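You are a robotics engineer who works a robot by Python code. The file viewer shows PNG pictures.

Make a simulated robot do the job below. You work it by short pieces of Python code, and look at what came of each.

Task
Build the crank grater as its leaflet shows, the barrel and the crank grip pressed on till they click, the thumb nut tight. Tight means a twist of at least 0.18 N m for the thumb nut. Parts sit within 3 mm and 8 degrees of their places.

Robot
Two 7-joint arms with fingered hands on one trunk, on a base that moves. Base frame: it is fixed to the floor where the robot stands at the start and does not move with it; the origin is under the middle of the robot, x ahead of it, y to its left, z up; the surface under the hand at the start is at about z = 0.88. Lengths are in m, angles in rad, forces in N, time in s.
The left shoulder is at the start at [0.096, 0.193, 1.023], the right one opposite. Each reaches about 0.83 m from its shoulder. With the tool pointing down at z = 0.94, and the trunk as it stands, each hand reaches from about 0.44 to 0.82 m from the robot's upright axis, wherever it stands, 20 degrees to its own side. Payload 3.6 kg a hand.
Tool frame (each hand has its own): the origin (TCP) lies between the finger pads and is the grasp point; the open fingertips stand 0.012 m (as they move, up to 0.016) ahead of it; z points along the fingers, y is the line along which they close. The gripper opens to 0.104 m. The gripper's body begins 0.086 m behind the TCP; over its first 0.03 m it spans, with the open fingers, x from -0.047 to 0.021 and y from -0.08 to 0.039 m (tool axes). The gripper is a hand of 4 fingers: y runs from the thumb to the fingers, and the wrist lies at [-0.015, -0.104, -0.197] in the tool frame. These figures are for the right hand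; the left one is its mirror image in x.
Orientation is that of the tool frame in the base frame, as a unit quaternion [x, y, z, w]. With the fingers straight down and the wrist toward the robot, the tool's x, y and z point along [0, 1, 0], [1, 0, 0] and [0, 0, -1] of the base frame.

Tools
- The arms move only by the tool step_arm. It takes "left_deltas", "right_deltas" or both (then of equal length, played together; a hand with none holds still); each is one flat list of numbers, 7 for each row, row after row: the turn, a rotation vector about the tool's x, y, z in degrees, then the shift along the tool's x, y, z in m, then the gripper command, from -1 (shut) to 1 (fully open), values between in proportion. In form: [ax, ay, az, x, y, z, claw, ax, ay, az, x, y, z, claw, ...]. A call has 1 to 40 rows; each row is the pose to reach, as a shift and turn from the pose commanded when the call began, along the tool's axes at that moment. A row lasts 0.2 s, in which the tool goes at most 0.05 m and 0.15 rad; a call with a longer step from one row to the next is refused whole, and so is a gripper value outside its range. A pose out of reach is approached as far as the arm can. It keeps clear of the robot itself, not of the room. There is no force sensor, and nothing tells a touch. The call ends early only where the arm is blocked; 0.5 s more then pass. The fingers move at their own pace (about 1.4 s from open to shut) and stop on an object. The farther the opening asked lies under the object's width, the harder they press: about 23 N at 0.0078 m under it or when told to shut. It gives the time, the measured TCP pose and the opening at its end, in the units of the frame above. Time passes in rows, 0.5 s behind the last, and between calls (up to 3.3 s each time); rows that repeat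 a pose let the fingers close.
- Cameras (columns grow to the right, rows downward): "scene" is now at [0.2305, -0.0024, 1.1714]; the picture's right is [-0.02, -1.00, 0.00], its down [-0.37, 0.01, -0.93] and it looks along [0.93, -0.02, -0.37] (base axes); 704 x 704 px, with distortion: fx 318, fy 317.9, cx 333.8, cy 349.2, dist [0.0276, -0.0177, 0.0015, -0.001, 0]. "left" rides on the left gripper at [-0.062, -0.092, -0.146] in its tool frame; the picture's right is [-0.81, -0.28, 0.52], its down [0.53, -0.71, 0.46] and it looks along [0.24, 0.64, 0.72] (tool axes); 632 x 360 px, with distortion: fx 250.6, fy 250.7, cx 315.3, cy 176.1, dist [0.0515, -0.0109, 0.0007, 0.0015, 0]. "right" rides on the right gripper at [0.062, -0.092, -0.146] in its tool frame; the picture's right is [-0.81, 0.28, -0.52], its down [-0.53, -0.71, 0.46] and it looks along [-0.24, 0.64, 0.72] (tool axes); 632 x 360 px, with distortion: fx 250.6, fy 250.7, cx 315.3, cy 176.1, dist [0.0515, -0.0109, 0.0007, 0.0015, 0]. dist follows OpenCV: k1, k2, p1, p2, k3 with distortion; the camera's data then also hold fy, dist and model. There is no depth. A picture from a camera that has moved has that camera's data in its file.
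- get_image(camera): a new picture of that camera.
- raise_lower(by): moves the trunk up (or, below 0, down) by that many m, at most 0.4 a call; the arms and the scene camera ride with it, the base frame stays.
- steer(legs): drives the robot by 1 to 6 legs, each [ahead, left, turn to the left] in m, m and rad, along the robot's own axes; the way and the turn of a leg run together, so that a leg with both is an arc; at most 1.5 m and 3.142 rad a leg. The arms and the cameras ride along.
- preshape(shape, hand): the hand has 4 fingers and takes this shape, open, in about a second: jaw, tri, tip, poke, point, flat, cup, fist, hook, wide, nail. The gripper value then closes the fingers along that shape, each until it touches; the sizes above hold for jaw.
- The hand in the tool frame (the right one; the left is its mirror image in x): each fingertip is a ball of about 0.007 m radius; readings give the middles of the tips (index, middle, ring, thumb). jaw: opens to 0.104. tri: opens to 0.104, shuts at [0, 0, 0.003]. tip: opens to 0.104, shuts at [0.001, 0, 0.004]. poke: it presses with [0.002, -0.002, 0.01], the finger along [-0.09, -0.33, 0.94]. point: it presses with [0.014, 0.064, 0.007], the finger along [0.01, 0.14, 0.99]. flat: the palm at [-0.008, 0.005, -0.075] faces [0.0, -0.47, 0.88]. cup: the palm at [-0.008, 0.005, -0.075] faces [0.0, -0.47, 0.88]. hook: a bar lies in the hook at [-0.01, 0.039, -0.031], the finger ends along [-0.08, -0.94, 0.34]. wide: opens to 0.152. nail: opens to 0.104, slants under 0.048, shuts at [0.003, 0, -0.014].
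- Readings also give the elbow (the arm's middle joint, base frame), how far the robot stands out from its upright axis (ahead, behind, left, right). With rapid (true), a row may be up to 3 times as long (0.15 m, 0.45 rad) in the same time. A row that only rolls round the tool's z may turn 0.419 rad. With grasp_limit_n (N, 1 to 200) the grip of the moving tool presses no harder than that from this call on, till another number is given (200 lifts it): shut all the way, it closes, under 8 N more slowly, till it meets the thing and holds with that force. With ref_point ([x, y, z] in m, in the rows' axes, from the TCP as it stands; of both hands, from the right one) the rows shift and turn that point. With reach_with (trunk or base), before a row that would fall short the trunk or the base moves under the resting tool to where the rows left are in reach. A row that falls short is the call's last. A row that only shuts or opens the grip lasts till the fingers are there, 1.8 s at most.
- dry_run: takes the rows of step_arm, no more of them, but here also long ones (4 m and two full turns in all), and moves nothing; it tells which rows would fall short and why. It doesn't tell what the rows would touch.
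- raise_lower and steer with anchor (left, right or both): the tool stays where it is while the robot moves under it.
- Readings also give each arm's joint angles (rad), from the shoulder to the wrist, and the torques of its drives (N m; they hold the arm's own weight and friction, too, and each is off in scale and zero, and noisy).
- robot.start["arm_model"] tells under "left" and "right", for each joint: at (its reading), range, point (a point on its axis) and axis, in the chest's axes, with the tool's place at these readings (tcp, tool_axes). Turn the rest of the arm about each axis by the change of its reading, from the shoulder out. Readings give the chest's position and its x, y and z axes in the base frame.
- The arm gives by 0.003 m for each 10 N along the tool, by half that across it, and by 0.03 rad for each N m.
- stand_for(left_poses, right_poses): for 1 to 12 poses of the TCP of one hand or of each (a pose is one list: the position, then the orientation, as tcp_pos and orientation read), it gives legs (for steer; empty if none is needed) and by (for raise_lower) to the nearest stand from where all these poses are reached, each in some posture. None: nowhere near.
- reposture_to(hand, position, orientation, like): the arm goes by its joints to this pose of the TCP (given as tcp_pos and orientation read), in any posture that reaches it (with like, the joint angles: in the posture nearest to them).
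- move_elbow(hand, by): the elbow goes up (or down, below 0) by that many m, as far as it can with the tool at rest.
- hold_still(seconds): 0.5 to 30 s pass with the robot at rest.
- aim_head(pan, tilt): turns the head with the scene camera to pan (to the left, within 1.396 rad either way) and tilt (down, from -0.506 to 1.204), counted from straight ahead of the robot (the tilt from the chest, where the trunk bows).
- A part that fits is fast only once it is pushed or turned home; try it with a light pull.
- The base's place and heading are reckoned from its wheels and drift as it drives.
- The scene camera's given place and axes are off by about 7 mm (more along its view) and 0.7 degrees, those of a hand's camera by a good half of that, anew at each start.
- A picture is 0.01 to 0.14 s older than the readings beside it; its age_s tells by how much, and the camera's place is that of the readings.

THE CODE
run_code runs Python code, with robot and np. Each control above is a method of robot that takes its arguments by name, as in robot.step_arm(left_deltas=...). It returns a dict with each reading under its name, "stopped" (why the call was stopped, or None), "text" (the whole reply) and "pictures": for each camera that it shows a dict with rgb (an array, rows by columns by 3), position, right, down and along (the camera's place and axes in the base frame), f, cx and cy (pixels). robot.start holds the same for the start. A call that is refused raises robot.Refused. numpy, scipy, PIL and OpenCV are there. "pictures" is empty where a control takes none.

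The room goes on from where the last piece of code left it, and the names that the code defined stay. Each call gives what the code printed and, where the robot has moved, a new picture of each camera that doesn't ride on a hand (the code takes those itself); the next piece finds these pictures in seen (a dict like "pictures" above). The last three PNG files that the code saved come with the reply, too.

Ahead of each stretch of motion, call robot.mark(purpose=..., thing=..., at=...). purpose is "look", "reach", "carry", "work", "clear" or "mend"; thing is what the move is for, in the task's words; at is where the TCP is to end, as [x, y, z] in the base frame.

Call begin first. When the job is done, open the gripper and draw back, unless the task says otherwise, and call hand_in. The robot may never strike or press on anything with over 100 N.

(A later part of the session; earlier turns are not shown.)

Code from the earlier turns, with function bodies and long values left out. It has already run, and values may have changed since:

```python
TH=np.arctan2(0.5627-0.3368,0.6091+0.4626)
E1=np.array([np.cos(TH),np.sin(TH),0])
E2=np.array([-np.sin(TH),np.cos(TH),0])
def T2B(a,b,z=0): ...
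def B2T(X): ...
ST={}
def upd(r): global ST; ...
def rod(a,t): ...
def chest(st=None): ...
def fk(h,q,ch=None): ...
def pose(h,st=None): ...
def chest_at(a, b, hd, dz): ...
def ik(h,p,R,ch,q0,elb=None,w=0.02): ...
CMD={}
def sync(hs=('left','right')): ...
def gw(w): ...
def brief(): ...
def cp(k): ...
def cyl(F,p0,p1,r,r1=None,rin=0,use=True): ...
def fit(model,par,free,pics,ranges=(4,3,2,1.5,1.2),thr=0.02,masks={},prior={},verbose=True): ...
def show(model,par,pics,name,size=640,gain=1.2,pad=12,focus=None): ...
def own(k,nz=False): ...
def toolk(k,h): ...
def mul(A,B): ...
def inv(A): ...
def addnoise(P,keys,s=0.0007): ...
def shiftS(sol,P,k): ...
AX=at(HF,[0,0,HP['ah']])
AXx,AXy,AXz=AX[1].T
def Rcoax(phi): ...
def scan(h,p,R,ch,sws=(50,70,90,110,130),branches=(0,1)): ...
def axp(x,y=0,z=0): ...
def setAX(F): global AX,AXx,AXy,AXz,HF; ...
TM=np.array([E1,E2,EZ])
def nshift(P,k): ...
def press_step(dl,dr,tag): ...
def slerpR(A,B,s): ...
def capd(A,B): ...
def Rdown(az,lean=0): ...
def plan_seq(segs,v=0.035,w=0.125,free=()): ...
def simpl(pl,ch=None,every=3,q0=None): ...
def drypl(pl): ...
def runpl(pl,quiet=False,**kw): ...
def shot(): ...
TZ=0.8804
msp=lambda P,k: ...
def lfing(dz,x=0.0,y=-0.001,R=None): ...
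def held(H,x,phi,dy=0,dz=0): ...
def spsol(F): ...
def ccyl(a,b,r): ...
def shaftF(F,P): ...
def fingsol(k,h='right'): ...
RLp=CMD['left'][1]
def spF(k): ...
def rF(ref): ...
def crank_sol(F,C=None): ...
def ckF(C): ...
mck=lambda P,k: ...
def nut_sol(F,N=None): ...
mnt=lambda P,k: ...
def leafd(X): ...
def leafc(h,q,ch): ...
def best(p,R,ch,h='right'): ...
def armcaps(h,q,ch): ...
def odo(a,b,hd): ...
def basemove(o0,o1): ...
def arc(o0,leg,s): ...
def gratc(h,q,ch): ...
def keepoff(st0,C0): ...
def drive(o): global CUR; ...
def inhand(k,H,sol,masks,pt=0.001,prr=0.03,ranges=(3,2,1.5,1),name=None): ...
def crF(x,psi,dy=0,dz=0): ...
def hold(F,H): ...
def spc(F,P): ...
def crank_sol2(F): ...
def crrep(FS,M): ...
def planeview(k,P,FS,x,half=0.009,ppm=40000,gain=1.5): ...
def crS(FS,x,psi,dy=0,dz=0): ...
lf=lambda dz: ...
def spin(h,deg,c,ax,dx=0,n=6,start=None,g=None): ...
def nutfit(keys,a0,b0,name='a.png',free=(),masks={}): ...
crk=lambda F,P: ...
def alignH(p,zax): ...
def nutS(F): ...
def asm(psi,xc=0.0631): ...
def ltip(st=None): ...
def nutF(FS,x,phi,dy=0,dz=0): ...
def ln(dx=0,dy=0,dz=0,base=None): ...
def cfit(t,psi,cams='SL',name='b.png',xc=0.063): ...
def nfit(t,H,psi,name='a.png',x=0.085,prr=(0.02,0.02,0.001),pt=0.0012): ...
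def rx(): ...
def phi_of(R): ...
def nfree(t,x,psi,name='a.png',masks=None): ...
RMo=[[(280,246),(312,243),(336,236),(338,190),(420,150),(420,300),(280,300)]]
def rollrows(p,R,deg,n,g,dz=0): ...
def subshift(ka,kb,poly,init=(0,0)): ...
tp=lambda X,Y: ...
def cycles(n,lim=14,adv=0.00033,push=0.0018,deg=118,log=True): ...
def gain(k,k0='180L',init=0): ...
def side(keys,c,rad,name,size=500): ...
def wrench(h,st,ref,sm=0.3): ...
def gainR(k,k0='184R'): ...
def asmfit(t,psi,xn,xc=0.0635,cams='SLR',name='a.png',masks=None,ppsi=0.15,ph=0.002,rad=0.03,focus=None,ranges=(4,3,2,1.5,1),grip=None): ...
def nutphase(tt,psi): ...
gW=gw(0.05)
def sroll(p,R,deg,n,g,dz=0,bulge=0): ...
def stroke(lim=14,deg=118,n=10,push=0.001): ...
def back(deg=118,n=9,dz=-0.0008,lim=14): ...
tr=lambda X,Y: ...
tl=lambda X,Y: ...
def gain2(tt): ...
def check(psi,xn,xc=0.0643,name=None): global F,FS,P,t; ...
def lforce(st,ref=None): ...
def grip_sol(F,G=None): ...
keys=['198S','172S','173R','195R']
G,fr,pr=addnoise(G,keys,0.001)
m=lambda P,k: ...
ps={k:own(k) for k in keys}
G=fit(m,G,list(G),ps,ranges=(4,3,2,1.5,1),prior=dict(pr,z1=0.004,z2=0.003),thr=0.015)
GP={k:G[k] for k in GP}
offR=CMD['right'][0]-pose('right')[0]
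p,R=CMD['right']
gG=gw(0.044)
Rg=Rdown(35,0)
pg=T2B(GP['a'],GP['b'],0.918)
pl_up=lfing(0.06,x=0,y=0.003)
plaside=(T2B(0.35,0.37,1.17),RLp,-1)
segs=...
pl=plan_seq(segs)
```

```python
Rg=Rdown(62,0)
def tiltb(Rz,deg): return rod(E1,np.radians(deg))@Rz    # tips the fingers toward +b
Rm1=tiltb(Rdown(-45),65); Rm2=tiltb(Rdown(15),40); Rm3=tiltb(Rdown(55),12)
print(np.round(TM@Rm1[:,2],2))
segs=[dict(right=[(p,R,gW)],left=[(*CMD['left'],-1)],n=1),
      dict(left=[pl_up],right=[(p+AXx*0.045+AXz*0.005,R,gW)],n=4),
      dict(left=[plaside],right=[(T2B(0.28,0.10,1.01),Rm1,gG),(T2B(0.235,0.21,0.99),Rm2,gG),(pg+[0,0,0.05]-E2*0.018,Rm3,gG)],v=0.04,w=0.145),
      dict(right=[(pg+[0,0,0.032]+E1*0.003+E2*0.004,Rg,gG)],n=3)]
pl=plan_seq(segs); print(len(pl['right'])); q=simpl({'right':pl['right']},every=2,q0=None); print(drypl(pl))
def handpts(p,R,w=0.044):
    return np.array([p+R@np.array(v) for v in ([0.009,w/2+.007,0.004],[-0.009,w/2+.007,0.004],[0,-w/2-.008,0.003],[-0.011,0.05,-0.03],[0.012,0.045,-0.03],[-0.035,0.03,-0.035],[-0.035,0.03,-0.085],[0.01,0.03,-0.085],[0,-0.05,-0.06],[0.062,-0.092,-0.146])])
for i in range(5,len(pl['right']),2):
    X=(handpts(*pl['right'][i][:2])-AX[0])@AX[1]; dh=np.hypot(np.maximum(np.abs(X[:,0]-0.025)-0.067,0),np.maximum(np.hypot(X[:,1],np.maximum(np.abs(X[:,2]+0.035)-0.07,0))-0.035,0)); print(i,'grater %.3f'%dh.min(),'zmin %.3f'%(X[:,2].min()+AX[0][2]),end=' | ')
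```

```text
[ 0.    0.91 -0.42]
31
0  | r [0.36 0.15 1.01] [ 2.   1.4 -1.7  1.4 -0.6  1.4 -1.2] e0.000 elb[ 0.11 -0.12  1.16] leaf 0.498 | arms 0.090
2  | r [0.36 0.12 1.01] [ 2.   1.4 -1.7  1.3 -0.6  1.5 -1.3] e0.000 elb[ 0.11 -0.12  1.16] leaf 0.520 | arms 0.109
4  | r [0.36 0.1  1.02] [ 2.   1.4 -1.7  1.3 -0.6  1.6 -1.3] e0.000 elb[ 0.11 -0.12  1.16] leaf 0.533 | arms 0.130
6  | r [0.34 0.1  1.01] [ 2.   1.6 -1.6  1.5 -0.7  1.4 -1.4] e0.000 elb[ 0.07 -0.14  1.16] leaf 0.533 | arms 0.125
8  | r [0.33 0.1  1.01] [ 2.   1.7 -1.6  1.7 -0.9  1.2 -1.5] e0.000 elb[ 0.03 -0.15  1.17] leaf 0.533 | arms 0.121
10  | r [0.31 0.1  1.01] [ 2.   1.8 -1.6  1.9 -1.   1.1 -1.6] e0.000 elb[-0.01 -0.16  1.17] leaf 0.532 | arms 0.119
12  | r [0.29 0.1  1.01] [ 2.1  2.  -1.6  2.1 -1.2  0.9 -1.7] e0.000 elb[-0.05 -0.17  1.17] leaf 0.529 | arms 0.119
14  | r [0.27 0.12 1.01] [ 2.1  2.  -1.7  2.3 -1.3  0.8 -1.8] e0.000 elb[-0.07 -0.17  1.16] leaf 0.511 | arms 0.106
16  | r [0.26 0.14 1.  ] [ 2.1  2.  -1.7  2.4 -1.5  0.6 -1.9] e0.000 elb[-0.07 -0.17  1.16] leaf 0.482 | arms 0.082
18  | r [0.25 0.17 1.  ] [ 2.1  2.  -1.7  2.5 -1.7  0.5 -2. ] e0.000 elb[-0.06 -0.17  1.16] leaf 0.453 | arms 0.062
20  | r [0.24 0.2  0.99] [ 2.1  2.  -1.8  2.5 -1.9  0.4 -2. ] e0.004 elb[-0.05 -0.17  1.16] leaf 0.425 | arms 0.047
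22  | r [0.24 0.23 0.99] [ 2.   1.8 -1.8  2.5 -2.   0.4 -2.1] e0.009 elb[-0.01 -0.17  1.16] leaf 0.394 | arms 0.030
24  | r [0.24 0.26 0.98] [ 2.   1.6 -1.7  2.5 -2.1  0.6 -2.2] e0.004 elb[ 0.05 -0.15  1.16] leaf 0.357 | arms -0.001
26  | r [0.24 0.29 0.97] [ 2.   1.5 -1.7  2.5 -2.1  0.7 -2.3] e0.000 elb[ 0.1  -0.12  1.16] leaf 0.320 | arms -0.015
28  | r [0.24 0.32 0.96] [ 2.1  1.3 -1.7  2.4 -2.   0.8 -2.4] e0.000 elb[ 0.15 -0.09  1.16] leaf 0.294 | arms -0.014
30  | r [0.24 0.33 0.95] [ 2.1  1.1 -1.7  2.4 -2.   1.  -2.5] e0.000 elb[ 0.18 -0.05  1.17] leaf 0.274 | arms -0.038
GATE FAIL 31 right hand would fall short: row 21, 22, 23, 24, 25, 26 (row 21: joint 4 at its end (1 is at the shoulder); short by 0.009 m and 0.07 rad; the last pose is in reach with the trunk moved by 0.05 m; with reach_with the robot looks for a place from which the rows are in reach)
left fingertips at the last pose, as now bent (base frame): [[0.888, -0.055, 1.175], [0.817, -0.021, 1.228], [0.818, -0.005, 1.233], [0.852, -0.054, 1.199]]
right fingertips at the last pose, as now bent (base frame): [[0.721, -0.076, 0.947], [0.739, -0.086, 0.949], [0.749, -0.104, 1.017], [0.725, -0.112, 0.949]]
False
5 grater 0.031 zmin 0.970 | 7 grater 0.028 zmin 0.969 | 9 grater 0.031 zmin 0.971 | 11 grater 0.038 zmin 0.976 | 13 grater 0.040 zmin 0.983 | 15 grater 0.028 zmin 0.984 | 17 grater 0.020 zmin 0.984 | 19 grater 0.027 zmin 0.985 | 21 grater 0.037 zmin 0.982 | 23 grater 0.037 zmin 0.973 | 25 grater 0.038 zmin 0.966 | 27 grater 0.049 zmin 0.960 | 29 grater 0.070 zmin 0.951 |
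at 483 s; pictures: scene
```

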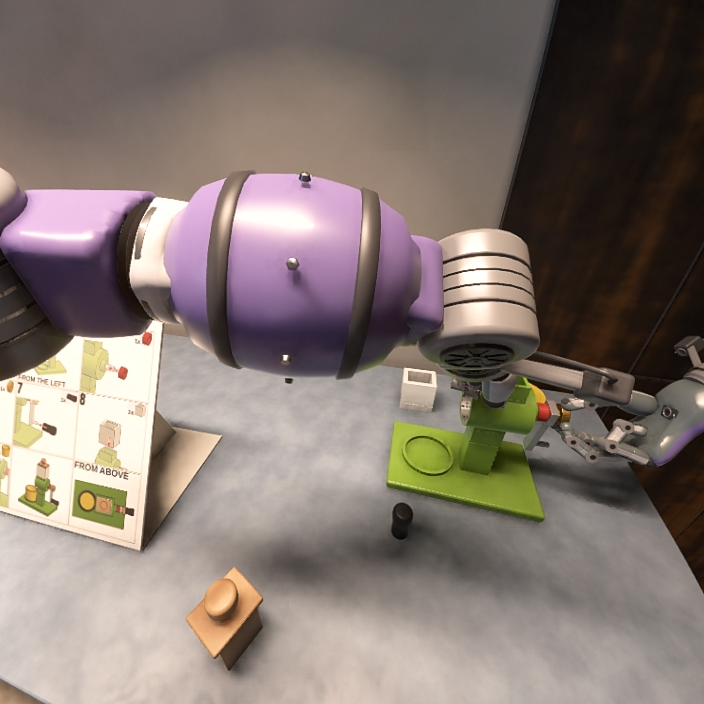

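```python
def tryplan(Rm1,p1,Rm2,p2,Rm3,Rg):
    segs=[dict(right=[(p,R,gW)],left=[(*CMD['left'],-1)],n=1),
      dict(left=[pl_up],right=[(p+AXx*0.045+AXz*0.005,R,gW)],n=4),
      dict(left=[plaside],right=[(p1,Rm1,gG)],v=0.04,w=0.145),dict(right=[(p2,Rm2,gG),(pg+[0,0,0.045]-E2*0.018,Rm3,gG)],v=0.04,w=0.145),
      dict(right=[(pg+[0,0,0.032]+E1*0.003+E2*0.004,Rg,gG)],n=2)]
    return plan_seq(segs)
pl=tryplan(tiltb(Rdown(0),55),T2B(0.28,0.09,1.0),tiltb(Rdown(58),25),T2B(0.245,0.22,0.975),tiltb(Rdown(65),8),Rg)
print(len(pl['right'])); q=simpl(pl,every=3); print(drypl(pl))
for i in range(5,len(pl['right']),2):
    X=(handpts(*pl['right'][i][:2])-AX[0])@AX[1]; dh=np.hypot(np.maximum(np.abs(X[:,0]-0.025)-0.067,0),np.maximum(np.hypot(X[:,1],np.maximum(np.abs(X[:,2]+0.035)-0.07,0))-0.035,0)); print(i,'grater %.3f'%dh.min(),'zmin %.3f'%(X[:,2].min()+AX[0][2]),end=' | ')
```

```text
32
0  | l [0.3  0.26 1.02] [ 2.3  0.  -1.7  1.7  1.2 -1.1  1.2] e0.000 elb[0.1  0.59 1.25] leaf 0.158 | r [0.36 0.15 1.01] [ 2.   1.4 -1.7  1.4 -0.6  1.4 -1.2] e0.000 elb[ 0.11 -0.12  1.16] leaf 0.498 | arms 0.088
3  | l [0.31 0.26 1.08] [ 2.4  0.  -1.6  1.6  1.3 -1.1  1.1] e0.000 elb[0.09 0.58 1.28] leaf 0.182 | r [0.36 0.11 1.01] [ 2.   1.4 -1.7  1.3 -0.6  1.5 -1.3] e0.000 elb[ 0.11 -0.12  1.16] leaf 0.531 | arms 0.136
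6  | l [0.31 0.28 1.11] [ 2.4  0.1 -1.5  1.6  1.4 -1.2  1. ] e0.000 elb[0.09 0.59 1.29] leaf 0.189 | r [0.35 0.1  1.01] [ 2.   1.5 -1.6  1.4 -0.7  1.4 -1.5] e0.000 elb[ 0.08 -0.13  1.16] leaf 0.533 | arms 0.169
9  | l [0.32 0.3  1.13] [ 2.5  0.1 -1.5  1.6  1.4 -1.2  0.9] e0.000 elb[0.08 0.61 1.29] leaf 0.187 | r [0.33 0.1  1.01] [ 2.   1.7 -1.6  1.7 -0.8  1.2 -1.7] e0.000 elb[ 0.04 -0.15  1.17] leaf 0.533 | arms 0.195
12  | l [0.33 0.32 1.14] [ 2.5  0.1 -1.5  1.5  1.5 -1.2  0.8] e0.000 elb[0.08 0.62 1.29] leaf 0.186 | r [0.32 0.09 1.01] [ 2.1  1.8 -1.6  1.9 -1.   1.  -2. ] e0.000 elb[-0.01 -0.16  1.17] leaf 0.533 | arms 0.223
15  | l [0.34 0.35 1.16] [ 2.5  0.2 -1.5  1.5  1.5 -1.2  0.7] e0.000 elb[0.07 0.63 1.29] leaf 0.185 | r [0.3  0.09 1.  ] [ 2.1  2.  -1.7  2.1 -1.   0.7 -2.3] e0.000 elb[-0.05 -0.17  1.16] leaf 0.533 | arms 0.254
18  | l [0.35 0.37 1.17] [ 2.5  0.2 -1.5  1.5  1.5 -1.2  0.6] e0.000 elb[0.07 0.64 1.29] leaf 0.185 | r [0.28 0.09 1.  ] [ 2.3  2.1 -1.9  2.2 -1.   0.6 -2.8] e0.000 elb[-0.1  -0.16  1.12] leaf 0.533 | arms 0.275
21  | l [0.35 0.37 1.17] [ 2.5  0.2 -1.5  1.5  1.5 -1.2  0.6] e0.000 elb[0.07 0.64 1.29] leaf 0.185 | r [0.27 0.14 0.99] [ 2.7  2.1 -2.2  2.2 -1.2  0.7 -3. ] e0.000 elb[-0.08 -0.15  1.07] leaf 0.488 | arms 0.254
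24  | l [0.35 0.37 1.17] [ 2.5  0.2 -1.5  1.5  1.5 -1.2  0.6] e0.000 elb[0.07 0.64 1.29] leaf 0.185 | r [0.26 0.18 0.98] [ 3.   2.1 -2.4  2.4 -1.5  0.9 -3. ] e0.015 elb[-0.04 -0.14  1.04] leaf 0.431 | arms 0.211
27  | l [0.35 0.37 1.17] [ 2.5  0.2 -1.5  1.5  1.5 -1.2  0.6] e0.000 elb[0.07 0.64 1.29] leaf 0.185 | r [0.24 0.24 0.97] [ 0.5  1.9 -0.4  2.4 -1.6  0.1 -3. ] e0.011 elb[ 0.06 -0.13  1.27] leaf 0.372 | arms 0.167
30  | l [0.35 0.37 1.17] [ 2.5  0.2 -1.5  1.5  1.5 -1.2  0.6] e0.000 elb[0.07 0.64 1.29] leaf 0.185 | r [0.24 0.32 0.96] [-0.3  2.2  0.5  2.4 -2.1  0.4 -2.3] e0.000 elb[ 0.16 -0.04  1.29] leaf 0.289 | arms 0.116
31  | l [0.35 0.37 1.17] [ 2.5  0.2 -1.5  1.5  1.5 -1.2  0.6] e0.000 elb[0.07 0.64 1.29] leaf 0.185 | r [0.24 0.33 0.95] [-0.3  2.3  0.6  2.4 -2.1  0.5 -2.2] e0.000 elb[ 0.18 -0.01  1.3 ] leaf 0.274 | arms 0.109
GATE FAIL 32 right hand would fall short: row 24, 25, 26, 27, 28, 29 (row 24: joint 1, 7 at its end (1 is at the shoulder); short by 0.016 m and 0.14 rad; the last pose is in reach with the trunk moved by 0.05 m; with reach_with the robot looks for a place from which the rows are in reach)
left fingertips at the last pose, as now bent (base frame): [[0.888, -0.055, 1.175], [0.817, -0.021, 1.228], [0.818, -0.005, 1.233], [0.852, -0.054, 1.199]]
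right fingertips at the last pose, as now bent (base frame): [[0.721, -0.076, 0.947], [0.739, -0.086, 0.949], [0.749, -0.104, 1.017], [0.725, -0.112, 0.949]]
False
5 grater 0.033 zmin 0.969 | 7 grater 0.032 zmin 0.966 | 9 grater 0.032 zmin 0.966 | 11 grater 0.039 zmin 0.971 | 13 grater 0.039 zmin 0.977 | 15 grater 0.038 zmin 0.981 | 17 grater 0.039 zmin 0.988 | 19 grater 0.028 zmin 0.990 | 21 grater 0.014 zmin 0.983 | 23 grater 0.015 zmin 0.974 | 25 grater 0.024 zmin 0.966 | 27 grater 0.034 zmin 0.960 | 29 grater 0.059 zmin 0.956 | 31 grater 0.082 zmin 0.945 |
at 483 s; pictures: scene
```

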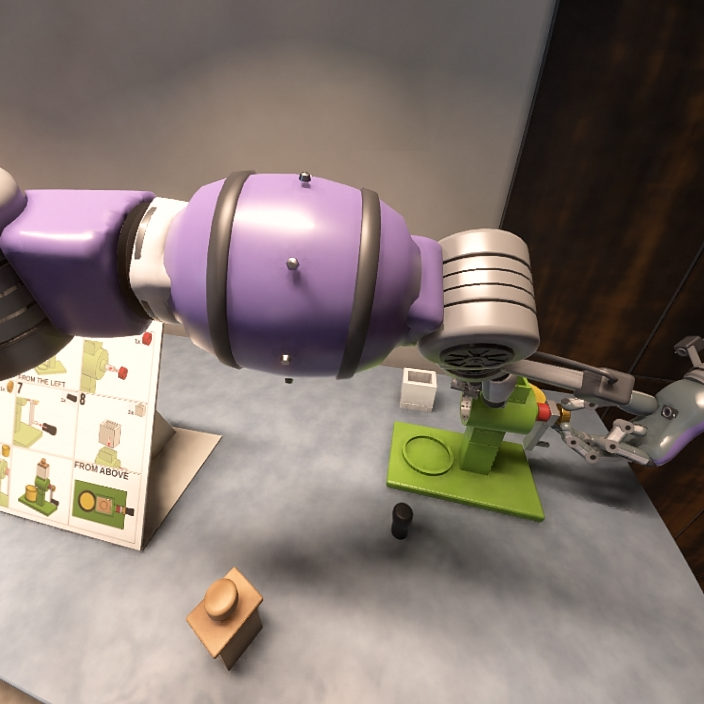

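```python
ch=chest(); qr=np.array(ST['right_joint angles']); pts=fk('right',qr,ch)[2]; sh=pts[1]
qq=qr.copy(); qq[3]=2.48; dmin=np.linalg.norm(fk('right',qq,ch)[2][5]-sh); print('shoulder',B2T(sh),dmin)
def gclear(pp,RR):
    X=(handpts(pp,RR)-AX[0])@AX[1]; return np.hypot(np.maximum(np.abs(X[:,0]-0.025)-0.067,0),np.maximum(np.hypot(X[:,1],np.maximum(np.abs(X[:,2]+0.035)-0.07,0))-0.035,0)).min()
res=[]
for az1,t1,az2,t2,a2,z2,azg in [(a,b,c,d,e_,f,g) for a in(-45,-25) for b in (55,) for c in (15,28,40) for d in (15,30) for e_ in (0.24,0.25) for f in (0.955,0.97) for g in (55,)]:
    Rg_=Rdown(azg); pl_=tryplan(tiltb(Rdown(az1),t1),T2B(0.285,0.09,0.99),tiltb(Rdown(az2),t2),T2B(a2,0.22,z2),tiltb(Rdown(azg-3),5),Rg_)
    dw=min(np.linalg.norm(a+b@np.array([-0.015,-0.104,-0.197])-sh) for a,b,_ in pl_['right']); gc=min(gclear(a,b) for a,b,_ in pl_['right'][5:])
    res.append((round(dw-dmin,3),round(gc,3),az1,t1,az2,t2,a2,z2,azg))
res.sort(reverse=True)
for r in res[:24]: print(r)
```

```text
shoulder [-0.0628  0.1436  1.1674] 0.2510425034963027
(np.float64(-0.001), np.float64(0.007), -25, 55, 40, 30, 0.25, 0.955, 55)
(np.float64(-0.001), np.float64(0.007), -45, 55, 40, 30, 0.25, 0.955, 55)
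(np.float64(-0.002), np.float64(0.007), -25, 55, 40, 30, 0.25, 0.97, 55)
(np.float64(-0.002), np.float64(0.007), -45, 55, 40, 30, 0.25, 0.97, 55)
(np.float64(-0.004), np.float64(0.012), -45, 55, 40, 30, 0.24, 0.955, 55)
(np.float64(-0.004), np.float64(0.011), -25, 55, 40, 30, 0.24, 0.955, 55)
(np.float64(-0.004), np.float64(0.005), -45, 55, 40, 15, 0.25, 0.97, 55)
(np.float64(-0.004), np.float64(0.005), -45, 55, 40, 15, 0.25, 0.955, 55)
(np.float64(-0.004), np.float64(0.004), -25, 55, 40, 15, 0.25, 0.97, 55)
(np.float64(-0.004), np.float64(0.004), -25, 55, 40, 15, 0.25, 0.955, 55)
(np.float64(-0.005), np.float64(0.012), -45, 55, 40, 30, 0.24, 0.97, 55)
(np.float64(-0.005), np.float64(0.011), -25, 55, 40, 30, 0.24, 0.97, 55)
(np.float64(-0.006), np.float64(0.009), -45, 55, 28, 30, 0.25, 0.955, 55)
(np.float64(-0.006), np.float64(0.007), -25, 55, 28, 30, 0.25, 0.955, 55)
(np.float64(-0.008), np.float64(0.009), -45, 55, 28, 30, 0.25, 0.97, 55)
(np.float64(-0.008), np.float64(0.007), -25, 55, 28, 30, 0.25, 0.97, 55)
(np.float64(-0.01), np.float64(0.009), -25, 55, 40, 15, 0.24, 0.955, 55)
(np.float64(-0.01), np.float64(0.009), -45, 55, 40, 15, 0.24, 0.955, 55)
(np.float64(-0.012), np.float64(0.014), -45, 55, 28, 30, 0.24, 0.955, 55)
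(np.float64(-0.012), np.float64(0.012), -25, 55, 28, 30, 0.24, 0.955, 55)
(np.float64(-0.012), np.float64(0.009), -25, 55, 40, 15, 0.24, 0.97, 55)
(np.float64(-0.012), np.float64(0.009), -45, 55, 40, 15, 0.24, 0.97, 55)
(np.float64(-0.014), np.float64(0.014), -45, 55, 28, 30, 0.24, 0.97, 55)
(np.float64(-0.014), np.float64(0.012), -25, 55, 28, 30, 0.24, 0.97, 55)
at 483 s; pictures: none, as the robot has not moved
```

```python
o=ST['robot x, y, heading']; oT=B2T([o[0],o[1],0]); hd=o[2]-TH; print(oT,np.degrees(hd),ST['trunk travel left (down, up)'],chest()[0],chest_at(oT[0],oT[1],hd,-0.137)[0])
pin=axp(0.108,0.01,-0.069)
for dz in (-0.09,-0.06,-0.02):
    ch=chest_at(oT[0],oT[1],hd,dz); print('dz',dz,'shoulder',B2T(fk('right',qr,ch)[2][1]))
    for nm,h,pp,RR in [('pick35','right',pg,Rdown(35)),('hover35','right',pg+[0,0,.05],Rdown(35)),('mid','right',T2B(0.225,0.22,0.98),tiltb(Rdown(15),30)),('pin-60','right',pin,Rcoax(-60)),('pin-105','right',pin,Rcoax(-105)),('pin-140','right',pin,Rcoax(-140))]:
        print('  ',nm,[(sw,np.round(q,1).tolist(),np.round(B2T(pts[3]),2).tolist()) for sw,br,q,ok,pts in scan(h,pp,RR,ch,sws=(70,100),branches=(0,)) if ok])
    q_,e_,er_,pts=ik('left',*lf(0)[:2],ch,np.array(ST['left_joint angles'])); print('   left',np.round(q_,2),round(e_,4),B2T(pts[3]),leafc('left',q_,ch))
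```

```text
[-0.1936  0.3012  0.    ] 19.151374899748276 [-0.4, 0.136] [ 0.3566 -0.1796  1.1768] [ 0.3459 -0.1868  1.174 ]
dz -0.09 shoulder [-0.0881  0.134   1.2142]
   pick35 [(70, [1.1, 0.9, -1.1, 2.3, -2.6, 1.4, -2.2], [0.14, -0.03, 1.07]), (100, [1.9, 0.9, -1.9, 2.3, -2.5, 1.1, -1.7], [0.18, -0.02, 1.2])]
   hover35 [(70, [1.3, 0.9, -1.0, 2.4, -2.4, 1.5, -2.2], [0.15, -0.02, 1.1]), (100, [2.0, 1.0, -1.9, 2.4, -2.3, 1.1, -1.8], [0.18, -0.02, 1.23])]
   mid []
   pin-60 [(70, [0.3, 1.1, 0.0, 1.5, -1.1, 1.1, -1.9], [0.02, -0.11, 1.06]), (100, [0.6, 1.4, -0.6, 1.5, -0.5, 0.8, -2.2], [0.05, -0.14, 1.14])]
   pin-105 [(70, [0.9, 1.1, -0.5, 1.1, -1.1, 1.6, -1.4], [0.1, -0.08, 1.09]), (100, [1.4, 1.2, -1.4, 1.1, -0.6, 1.4, -1.6], [0.12, -0.1, 1.15])]
   pin-140 []
   left [ 2.17  0.01 -1.76  1.62  1.18 -0.99  1.13] 0.0 [0.0809 0.5744 1.2859] 0.19061018652293896
dz -0.06 shoulder [-0.0973  0.1308  1.2453]
   pick35 [(70, [1.0, 0.9, -1.1, 2.2, -2.6, 1.3, -2.2], [0.12, -0.03, 1.09]), (100, [1.8, 0.9, -1.9, 2.2, -2.6, 1.1, -1.7], [0.18, -0.02, 1.21])]
   hover35 [(70, [1.1, 0.9, -1.1, 2.3, -2.5, 1.4, -2.2], [0.14, -0.03, 1.11]), (100, [1.9, 0.9, -1.9, 2.3, -2.4, 1.1, -1.8], [0.18, -0.02, 1.24])]
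   mid [(70, [2.4, 1.7, -2.6, 2.5, -2.7, 0.6, -1.6], [0.0, -0.16, 1.22]), (100, [2.4, 1.6, -2.6, 2.5, -2.7, 0.6, -1.5], [0.01, -0.16, 1.22])]
   pin-60 [(70, [0.3, 1.0, -0.1, 1.3, -1.1, 1.1, -2.0], [0.03, -0.11, 1.08]), (100, [0.7, 1.3, -0.8, 1.3, -0.5, 0.8, -2.3], [0.05, -0.13, 1.16])]
   pin-105 [(70, [0.9, 1.0, -0.5, 0.9, -1.1, 1.6, -1.5], [0.1, -0.07, 1.11]), (100, [1.3, 1.1, -1.3, 0.9, -0.6, 1.4, -1.6], [0.12, -0.08, 1.16])]
   pin-140 []
   left [ 2.07 -0.   -1.82  1.59  1.13 -0.93  1.15] 0.0 [0.0756 0.5682 1.3021] 0.20084831008513304
dz -0.02 shoulder [-0.1115  0.1259  1.2869]
   pick35 [(70, [0.9, 0.8, -1.1, 2.1, -2.7, 1.2, -2.2], [0.1, -0.03, 1.12]), (100, [1.6, 0.9, -1.9, 2.1, -2.7, 1.0, -1.7], [0.16, -0.01, 1.23])]
   hover35 [(70, [1.0, 0.9, -1.1, 2.2, -2.6, 1.3, -2.2], [0.12, -0.03, 1.14]), (100, [1.7, 0.9, -1.9, 2.2, -2.5, 1.0, -1.8], [0.17, -0.02, 1.26])]
   mid [(70, [-0.2, 1.0, 0.0, 2.3, -2.4, 0.8, -2.2], [-0.06, -0.13, 1.12])]
   pin-60 [(70, [0.4, 1.0, -0.2, 1.2, -1.1, 1.1, -2.2], [0.03, -0.09, 1.11]), (100, [0.7, 1.2, -1.0, 1.2, -0.5, 0.8, -2.4], [0.06, -0.11, 1.17])]
   pin-105 [(70, [0.9, 0.9, -0.7, 0.6, -1.1, 1.6, -1.6], [0.12, -0.03, 1.14]), (100, [1.2, 1.0, -1.3, 0.6, -0.6, 1.5, -1.7], [0.13, -0.04, 1.17])]
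   pin-140 []
   left [ 1.92 -0.03 -1.9   1.52  1.07 -0.85  1.16] 0.0 [0.0662 0.5571 1.3218] 0.21564323201105534
at 483 s; pictures: none, as the robot has not moved
```

```python
p,R=CMD['right']
robot.mark(purpose='clear',thing='thumb nut',at=[float(x) for x in p+AXx*0.05])
segs=[dict(right=[(p,R,gW)],left=[(*CMD['left'],-1)],n=1),dict(left=[lfing(0.035,x=0,y=0.003)],right=[(p+AXx*0.05,R,gW)],n=4)]
runpl(plan_seq(segs),grasp_limit_n=200)
t=shot(); F,FS,P=asmfit(t,285,0.073,xc=0.064,name='a.png',masks={t+'R':RMo},ranges=(5,4,3,2,1.5,1))
st0=ST; C0=dict(CMD); r=upd(robot.raise_lower(by=0.065,anchor='right')); print(r.get('stopped')); sync(['left','right']); brief(); print(chest()[0])
```

```text
left T [0.3048 0.2617 1.0802] cmd-meas mm [ 3.6  0.6 -0.2] 0.63deg w 0.0958 q [2.428, 0.021, -1.597, 1.655, 1.326, -1.14, 1.073] elb [0.094 0.583 1.275] leaf 0.238
right T [0.3601 0.0912 1.0135] cmd-meas mm [ 2.2  4.2 -2.7] 0.48deg w 0.0498 q [1.969, 1.443, -1.625, 1.264, -0.564, 1.602, -1.314] elb [ 0.104 -0.122  1.157] leaf 0.751
199 ox=-0.48 oy=-0.40 oz=0.02 r_ox=0.48 r_oy=-0.04 r_oz=-0.56 x0=34.40 sy=0.21 sz=-0.27 xc=63.64 xn=73.67 xs=52.72 r_psi=289.11 | nut-crank gap 1.33
None
left T [0.3033 0.2614 1.1452] cmd-meas mm [0. 0. 0.] 0.00deg w 0.0958 q [1.869, -0.056, -1.18, 1.593, 0.962, -1.511, 0.831] elb [0.098 0.562 1.227] leaf 0.218
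right T [0.3594 0.092  1.0128] cmd-meas mm [0. 0. 0.] 0.00deg w 0.0498 q [1.768, 1.306, -1.792, 1.089, -0.466, 1.525, -1.522] elb [ 0.117 -0.105  1.213] leaf 0.746
[ 0.3392 -0.1901  1.2453]
at 488 s; pictures: scene, a.png
```

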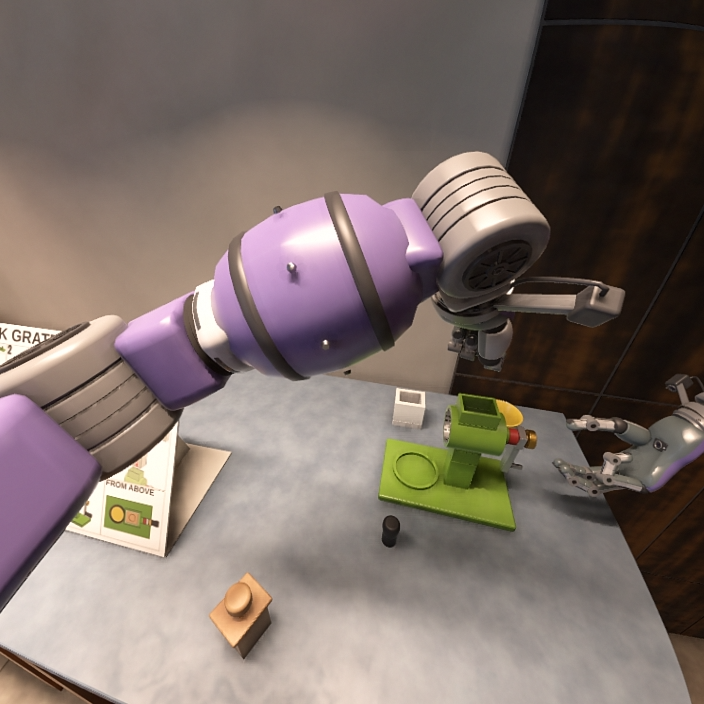

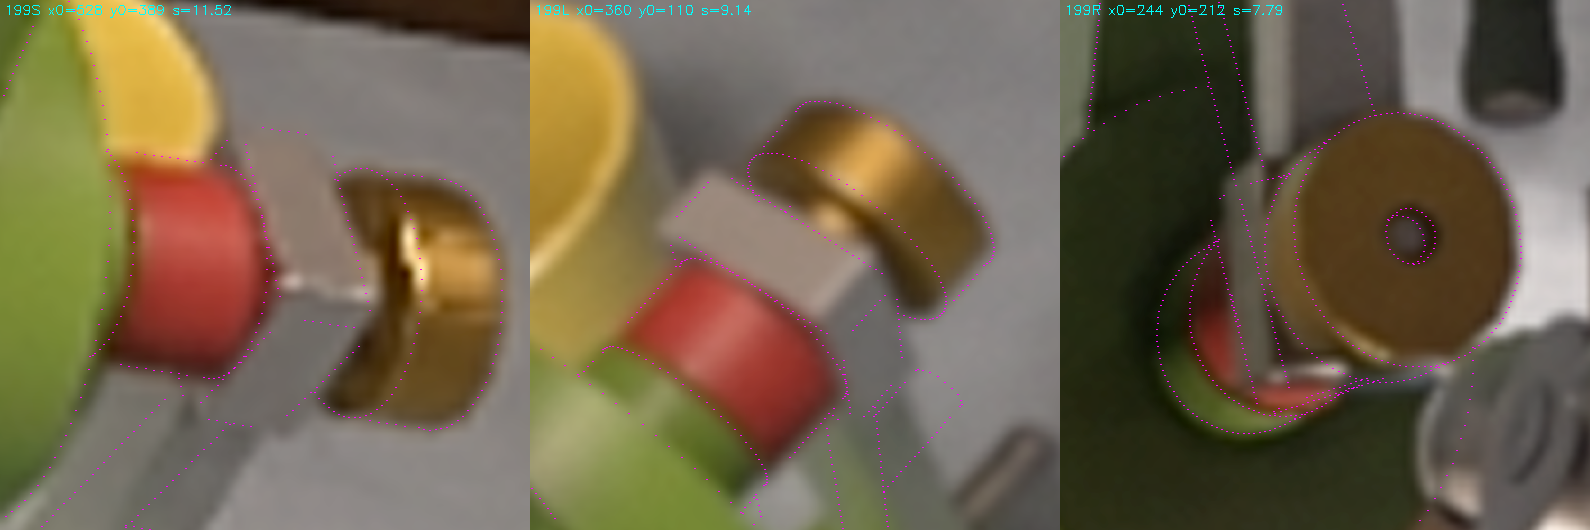

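```python
F,FS,P=asmfit('199',274,0.0735,xc=0.064,name='a.png',masks={'199R':RMo},rad=0.06,focus=axp(0.07,0,-0.03))
t=shot(); F,FS,P=asmfit(t,274,0.0735,xc=0.064,name='b.png',masks={t+'R':RMo},rad=0.06,focus=axp(0.07,0,-0.03))
Rg=Rdown(35); p,R=CMD['right']
segs=[dict(left=[(T2B(0.34,0.33,1.17),RLp,-1)],right=[(T2B(0.28,0.095,1.0),tiltb(Rdown(-40),55),gG)],v=0.04,w=0.145),
      dict(right=[(T2B(0.232,0.21,0.975),tiltb(Rdown(20),22),gG),(pg+[0,0,0.045]-E2*0.018,tiltb(Rdown(33),4),gG)],v=0.04,w=0.145),
      dict(right=[(pg+[0,0,0.032],Rg,gG)],n=2)]
pl=plan_seq(segs); print(len(pl['right'])); q=simpl(pl,every=3); print(drypl(pl)); print([round(gclear(a,b),3) for a,b,_ in pl['right']])
```

```text
199 ox=-0.51 oy=-0.54 oz=0.07 r_ox=0.48 r_oy=-0.08 r_oz=-0.64 x0=34.13 sy=0.24 sz=-0.40 xc=63.79 xn=73.46 xs=52.69 r_psi=275.74 | nut-crank gap 0.95
200 ox=-0.51 oy=-0.32 oz=0.28 r_ox=0.52 r_oy=-0.08 r_oz=-0.56 x0=34.20 sy=0.17 sz=-0.56 xc=63.90 xn=73.27 xs=52.56 r_psi=275.85 | nut-crank gap 0.66
23
0  | l [0.31 0.27 1.15] [ 1.9 -0.  -1.2  1.6  1.  -1.5  0.8] e0.000 elb[0.1  0.57 1.23] leaf 0.163 | r [0.35 0.09 1.01] [ 1.8  1.4 -1.8  1.2 -0.6  1.4 -1.6] e0.000 elb[ 0.1  -0.12  1.22] leaf 0.548 | arms 0.188
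3  | l [0.32 0.29 1.16] [ 1.9 -0.  -1.1  1.6  1.  -1.5  0.8] e0.000 elb[0.09 0.58 1.23] leaf 0.163 | r [0.33 0.09 1.01] [ 1.8  1.6 -1.7  1.6 -0.9  1.2 -1.6] e0.000 elb[ 0.05 -0.15  1.23] leaf 0.542 | arms 0.204
6  | l [0.33 0.31 1.16] [ 1.9  0.  -1.1  1.5  1.  -1.5  0.7] e0.000 elb[0.09 0.59 1.23] leaf 0.161 | r [0.3  0.09 1.  ] [ 1.9  1.7 -1.7  1.9 -1.2  0.9 -1.7] e0.000 elb[ 0.   -0.17  1.24] leaf 0.537 | arms 0.224
9  | l [0.34 0.33 1.17] [ 1.9  0.1 -1.1  1.5  1.  -1.5  0.6] e0.000 elb[0.09 0.6  1.24] leaf 0.158 | r [0.28 0.09 1.  ] [ 1.8  1.9 -1.8  2.2 -1.6  0.6 -1.7] e0.000 elb[-0.05 -0.17  1.24] leaf 0.532 | arms 0.248
12  | l [0.34 0.33 1.17] [ 1.9  0.1 -1.1  1.5  1.  -1.5  0.6] e0.000 elb[0.09 0.6  1.24] leaf 0.158 | r [0.26 0.14 0.99] [ 1.8  1.8 -1.8  2.3 -1.9  0.6 -1.7] e0.000 elb[-0.03 -0.17  1.24] leaf 0.486 | arms 0.214
15  | l [0.34 0.33 1.17] [ 1.9  0.1 -1.1  1.5  1.  -1.5  0.6] e0.000 elb[0.09 0.6  1.24] leaf 0.158 | r [0.25 0.18 0.98] [ 1.8  1.8 -1.9  2.4 -2.3  0.6 -1.7] e0.000 elb[-0.01 -0.17  1.23] leaf 0.440 | arms 0.192
18  | l [0.34 0.33 1.17] [ 1.9  0.1 -1.1  1.5  1.  -1.5  0.6] e0.000 elb[0.09 0.6  1.24] leaf 0.158 | r [0.23 0.24 0.97] [ 1.8  1.5 -1.9  2.5 -2.6  0.8 -1.7] e0.000 elb[ 0.06 -0.14  1.22] leaf 0.378 | arms 0.145
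21  | l [0.34 0.33 1.17] [ 1.9  0.1 -1.1  1.5  1.  -1.5  0.6] e0.000 elb[0.09 0.6  1.24] leaf 0.158 | r [0.24 0.32 0.96] [ 1.9  1.  -1.9  2.4 -2.5  1.1 -1.8] e0.000 elb[ 0.18 -0.04  1.22] leaf 0.290 | arms 0.103
22  | l [0.34 0.33 1.17] [ 1.9  0.1 -1.1  1.5  1.  -1.5  0.6] e0.000 elb[0.09 0.6  1.24] leaf 0.158 | r [0.24 0.33 0.95] [ 1.9  1.  -1.9  2.4 -2.5  1.1 -1.8] e0.000 elb[ 0.19 -0.02  1.22] leaf 0.281 | arms 0.103
True
[np.float64(0.039), np.float64(0.037), np.float64(0.035), np.float64(0.033), np.float64(0.034), np.float64(0.039), np.float64(0.045), np.float64(0.045), np.float64(0.046), np.float64(0.047), np.float64(0.035), np.float64(0.029), np.float64(0.024), np.float64(0.019), np.float64(0.023), np.float64(0.027), np.float64(0.032), np.float64(0.039), np.float64(0.039), np.float64(0.04), np.float64(0.047), np.float64(0.054), np.float64(0.063)]
at 488 s; pictures: scene, a.png, b.png
```

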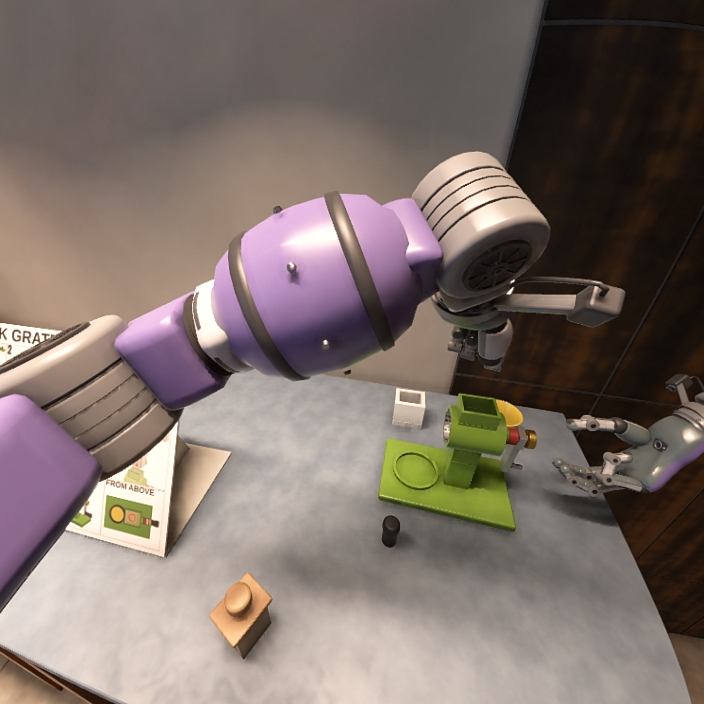

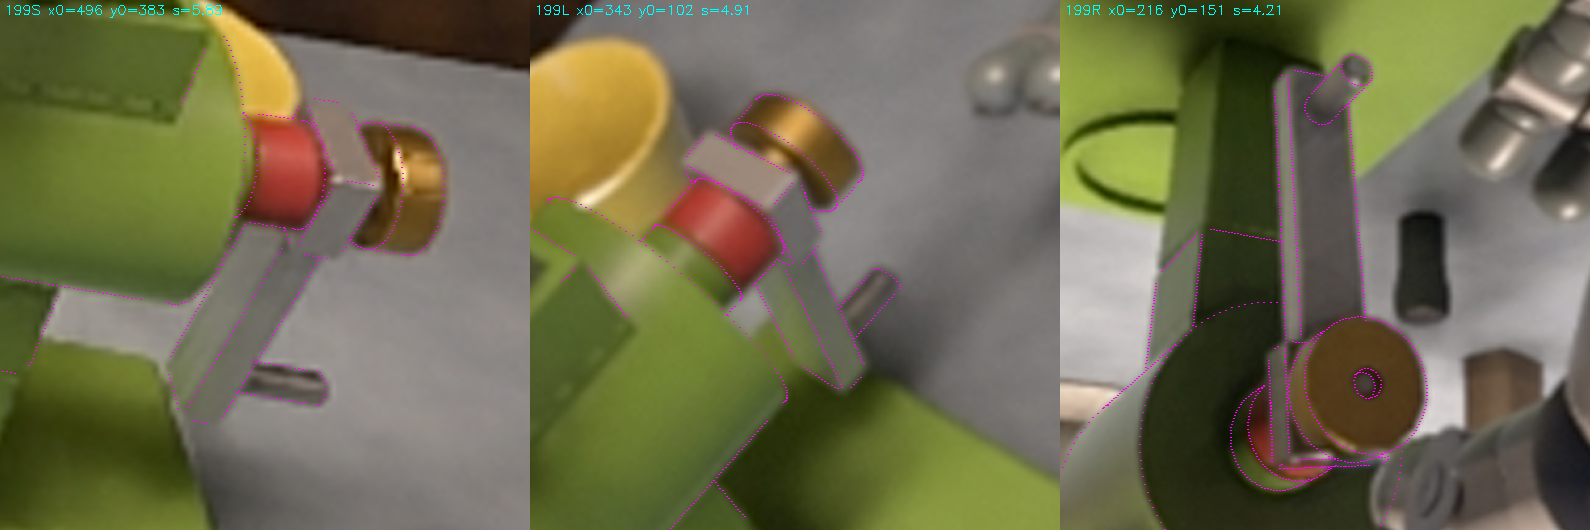

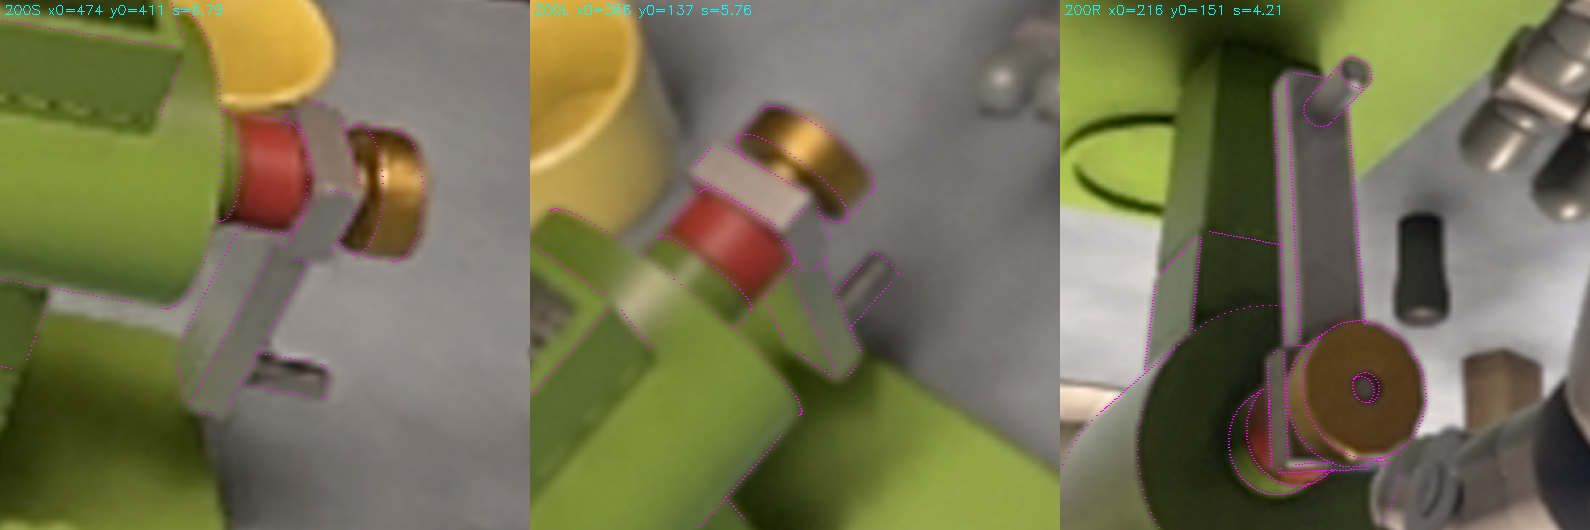

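```python
setAX(F); PA=dict(P)
robot.mark(purpose='reach',thing='crank grip',at=[float(x) for x in pg])
runpl(pl,grasp_limit_n=200)
t=shot(); print(t)
def gripfit(t,cams='SR',masks=None,name='a.png'):
    keys=[t+c for c in cams]; G=dict(a=GP['a'],b=GP['b']); G,fr,pr=addnoise(G,keys,0.001)
    m=lambda P,k:shiftS(grip_sol((T2B(P['a'],P['b'],TZ),np.eye(3)))+fingsol(k,'right'),P,k); ps={k:own(k) for k in keys}
    G=fit(m,G,list(G),ps,ranges=(4,3,2,1.5,1),prior=pr,thr=0.015,masks=masks or {t+'R':RMo}); show(m,G,ps,name,size=600,focus=(T2B(G['a'],G['b'],0.91),0.04))
    Ft=toolk(t+'R','right'); h=Ft[1].T@(T2B(G['a'],G['b'],TZ+0.034)+nshift(G,t+'R')-Ft[0]); print('grip point in tool',np.round(h*1000,1),'z axis',np.round(np.degrees(TM@Ft[1][:,2])[:2],2)); return G,h
G,h=gripfit(t,'R')
```

```text
AX [0.3568 0.228  1.0164] dir [ 0.7  -0.09]
left T [0.3401 0.3275 1.1708] cmd-meas mm [-0.1  2.5 -0.8] 0.23deg w 0.0958 q [1.915, 0.065, -1.126, 1.506, 1.059, -1.466, 0.654] elb [0.089 0.599 1.242] leaf 0.221
right T [0.2367 0.3282 0.9507] cmd-meas mm [-0.4  0.4 -0.7] 0.26deg w 0.0434 q [1.859, 0.969, -1.841, 2.365, -2.499, 1.168, -1.777] elb [ 0.187 -0.025  1.214] leaf 0.400
201
a=237.54(1.11)  b=329.26(1.01)  n_201Rx=0.01(1.00)  n_201Ry=0.01(1.00)  n_201Rz=0.56(0.77)
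    201R 60 / 74 med 0.22
grip point in tool [ 0.6  0.4 35.2] z axis [0.25 0.11]
at 494 s; pictures: scene, a.png
```

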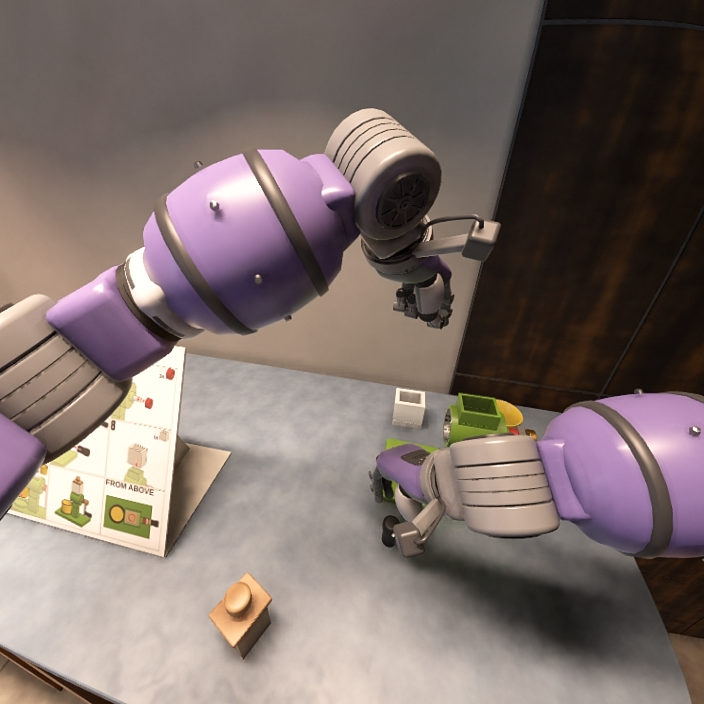

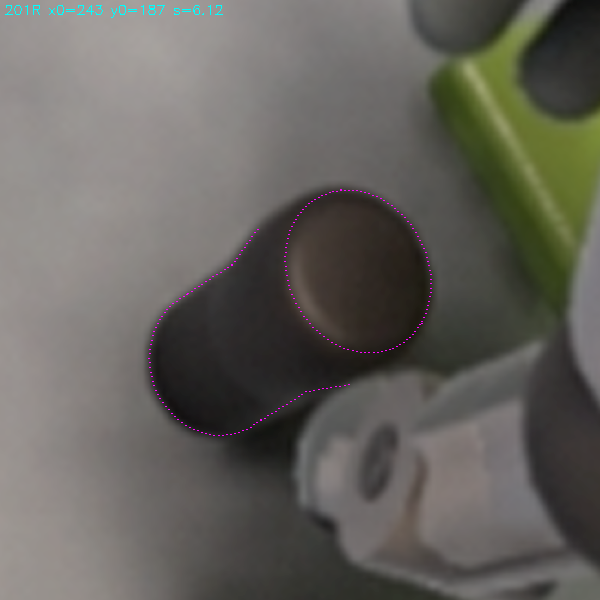

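```python
p0,R0=CMD['right']; p1=p0+R0@np.array([0.0006,0.0002,0.0315])
pl=plan_seq([dict(right=[(p1,R0,gG)],n=3,ease=True)]); pl['right']+=[(p1,R0,-1)]
runpl(pl,grasp_limit_n=14); print(ST['right_fingertips'])
t=shot(); print(t)
Fg=(T2B(G['a'],G['b'],TZ),np.eye(3)); H0=mul(inv(toolk(t+'R','right')),Fg)
RMg=[[(280,238),(312,232),(336,231),(338,190),(420,150),(420,300),(280,300)]]
Hg=inhand(t+'R',H0,grip_sol,RMg,name='a.png',prr=0.04); print(np.round(Hg[0]*1000,2),np.round(np.degrees(Hg[1][:2,2]),2),np.round(H0[0]*1000,2))
```

```text
left T [0.3403 0.3279 1.1706] cmd-meas mm [-0.3  2.1 -0.6] 0.23deg w 0.0958 q [1.915, 0.065, -1.126, 1.506, 1.059, -1.466, 0.654] elb [0.089 0.599 1.242] leaf 0.221
right T [0.2364 0.329  0.9194] cmd-meas mm [-0.3  0.2 -0.9] 0.28deg w 0.0173 q [1.777, 0.949, -1.868, 2.321, -2.604, 1.134, -1.749] elb [ 0.187 -0.02   1.196] leaf 0.395
[[0.0099, 0.0152, 0.0043], [-0.0091, 0.0146, 0.0035], [-0.0247, -0.0072, -0.0579], [-0.0002, -0.018, 0.0032]]
202
mx=-1.52(0.33)  my=-0.82(0.59)  mz=-0.13(0.75)  r_mx=0.54(0.64)  r_my=-0.89(0.46)  r_mz=0.00(2.29)
    202R 52 / 85 med 0.30
[-1.16  0.03 37.72] [0.8  0.76] [ 0.36  0.85 37.85]
at 496 s; pictures: scene, a.png
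```

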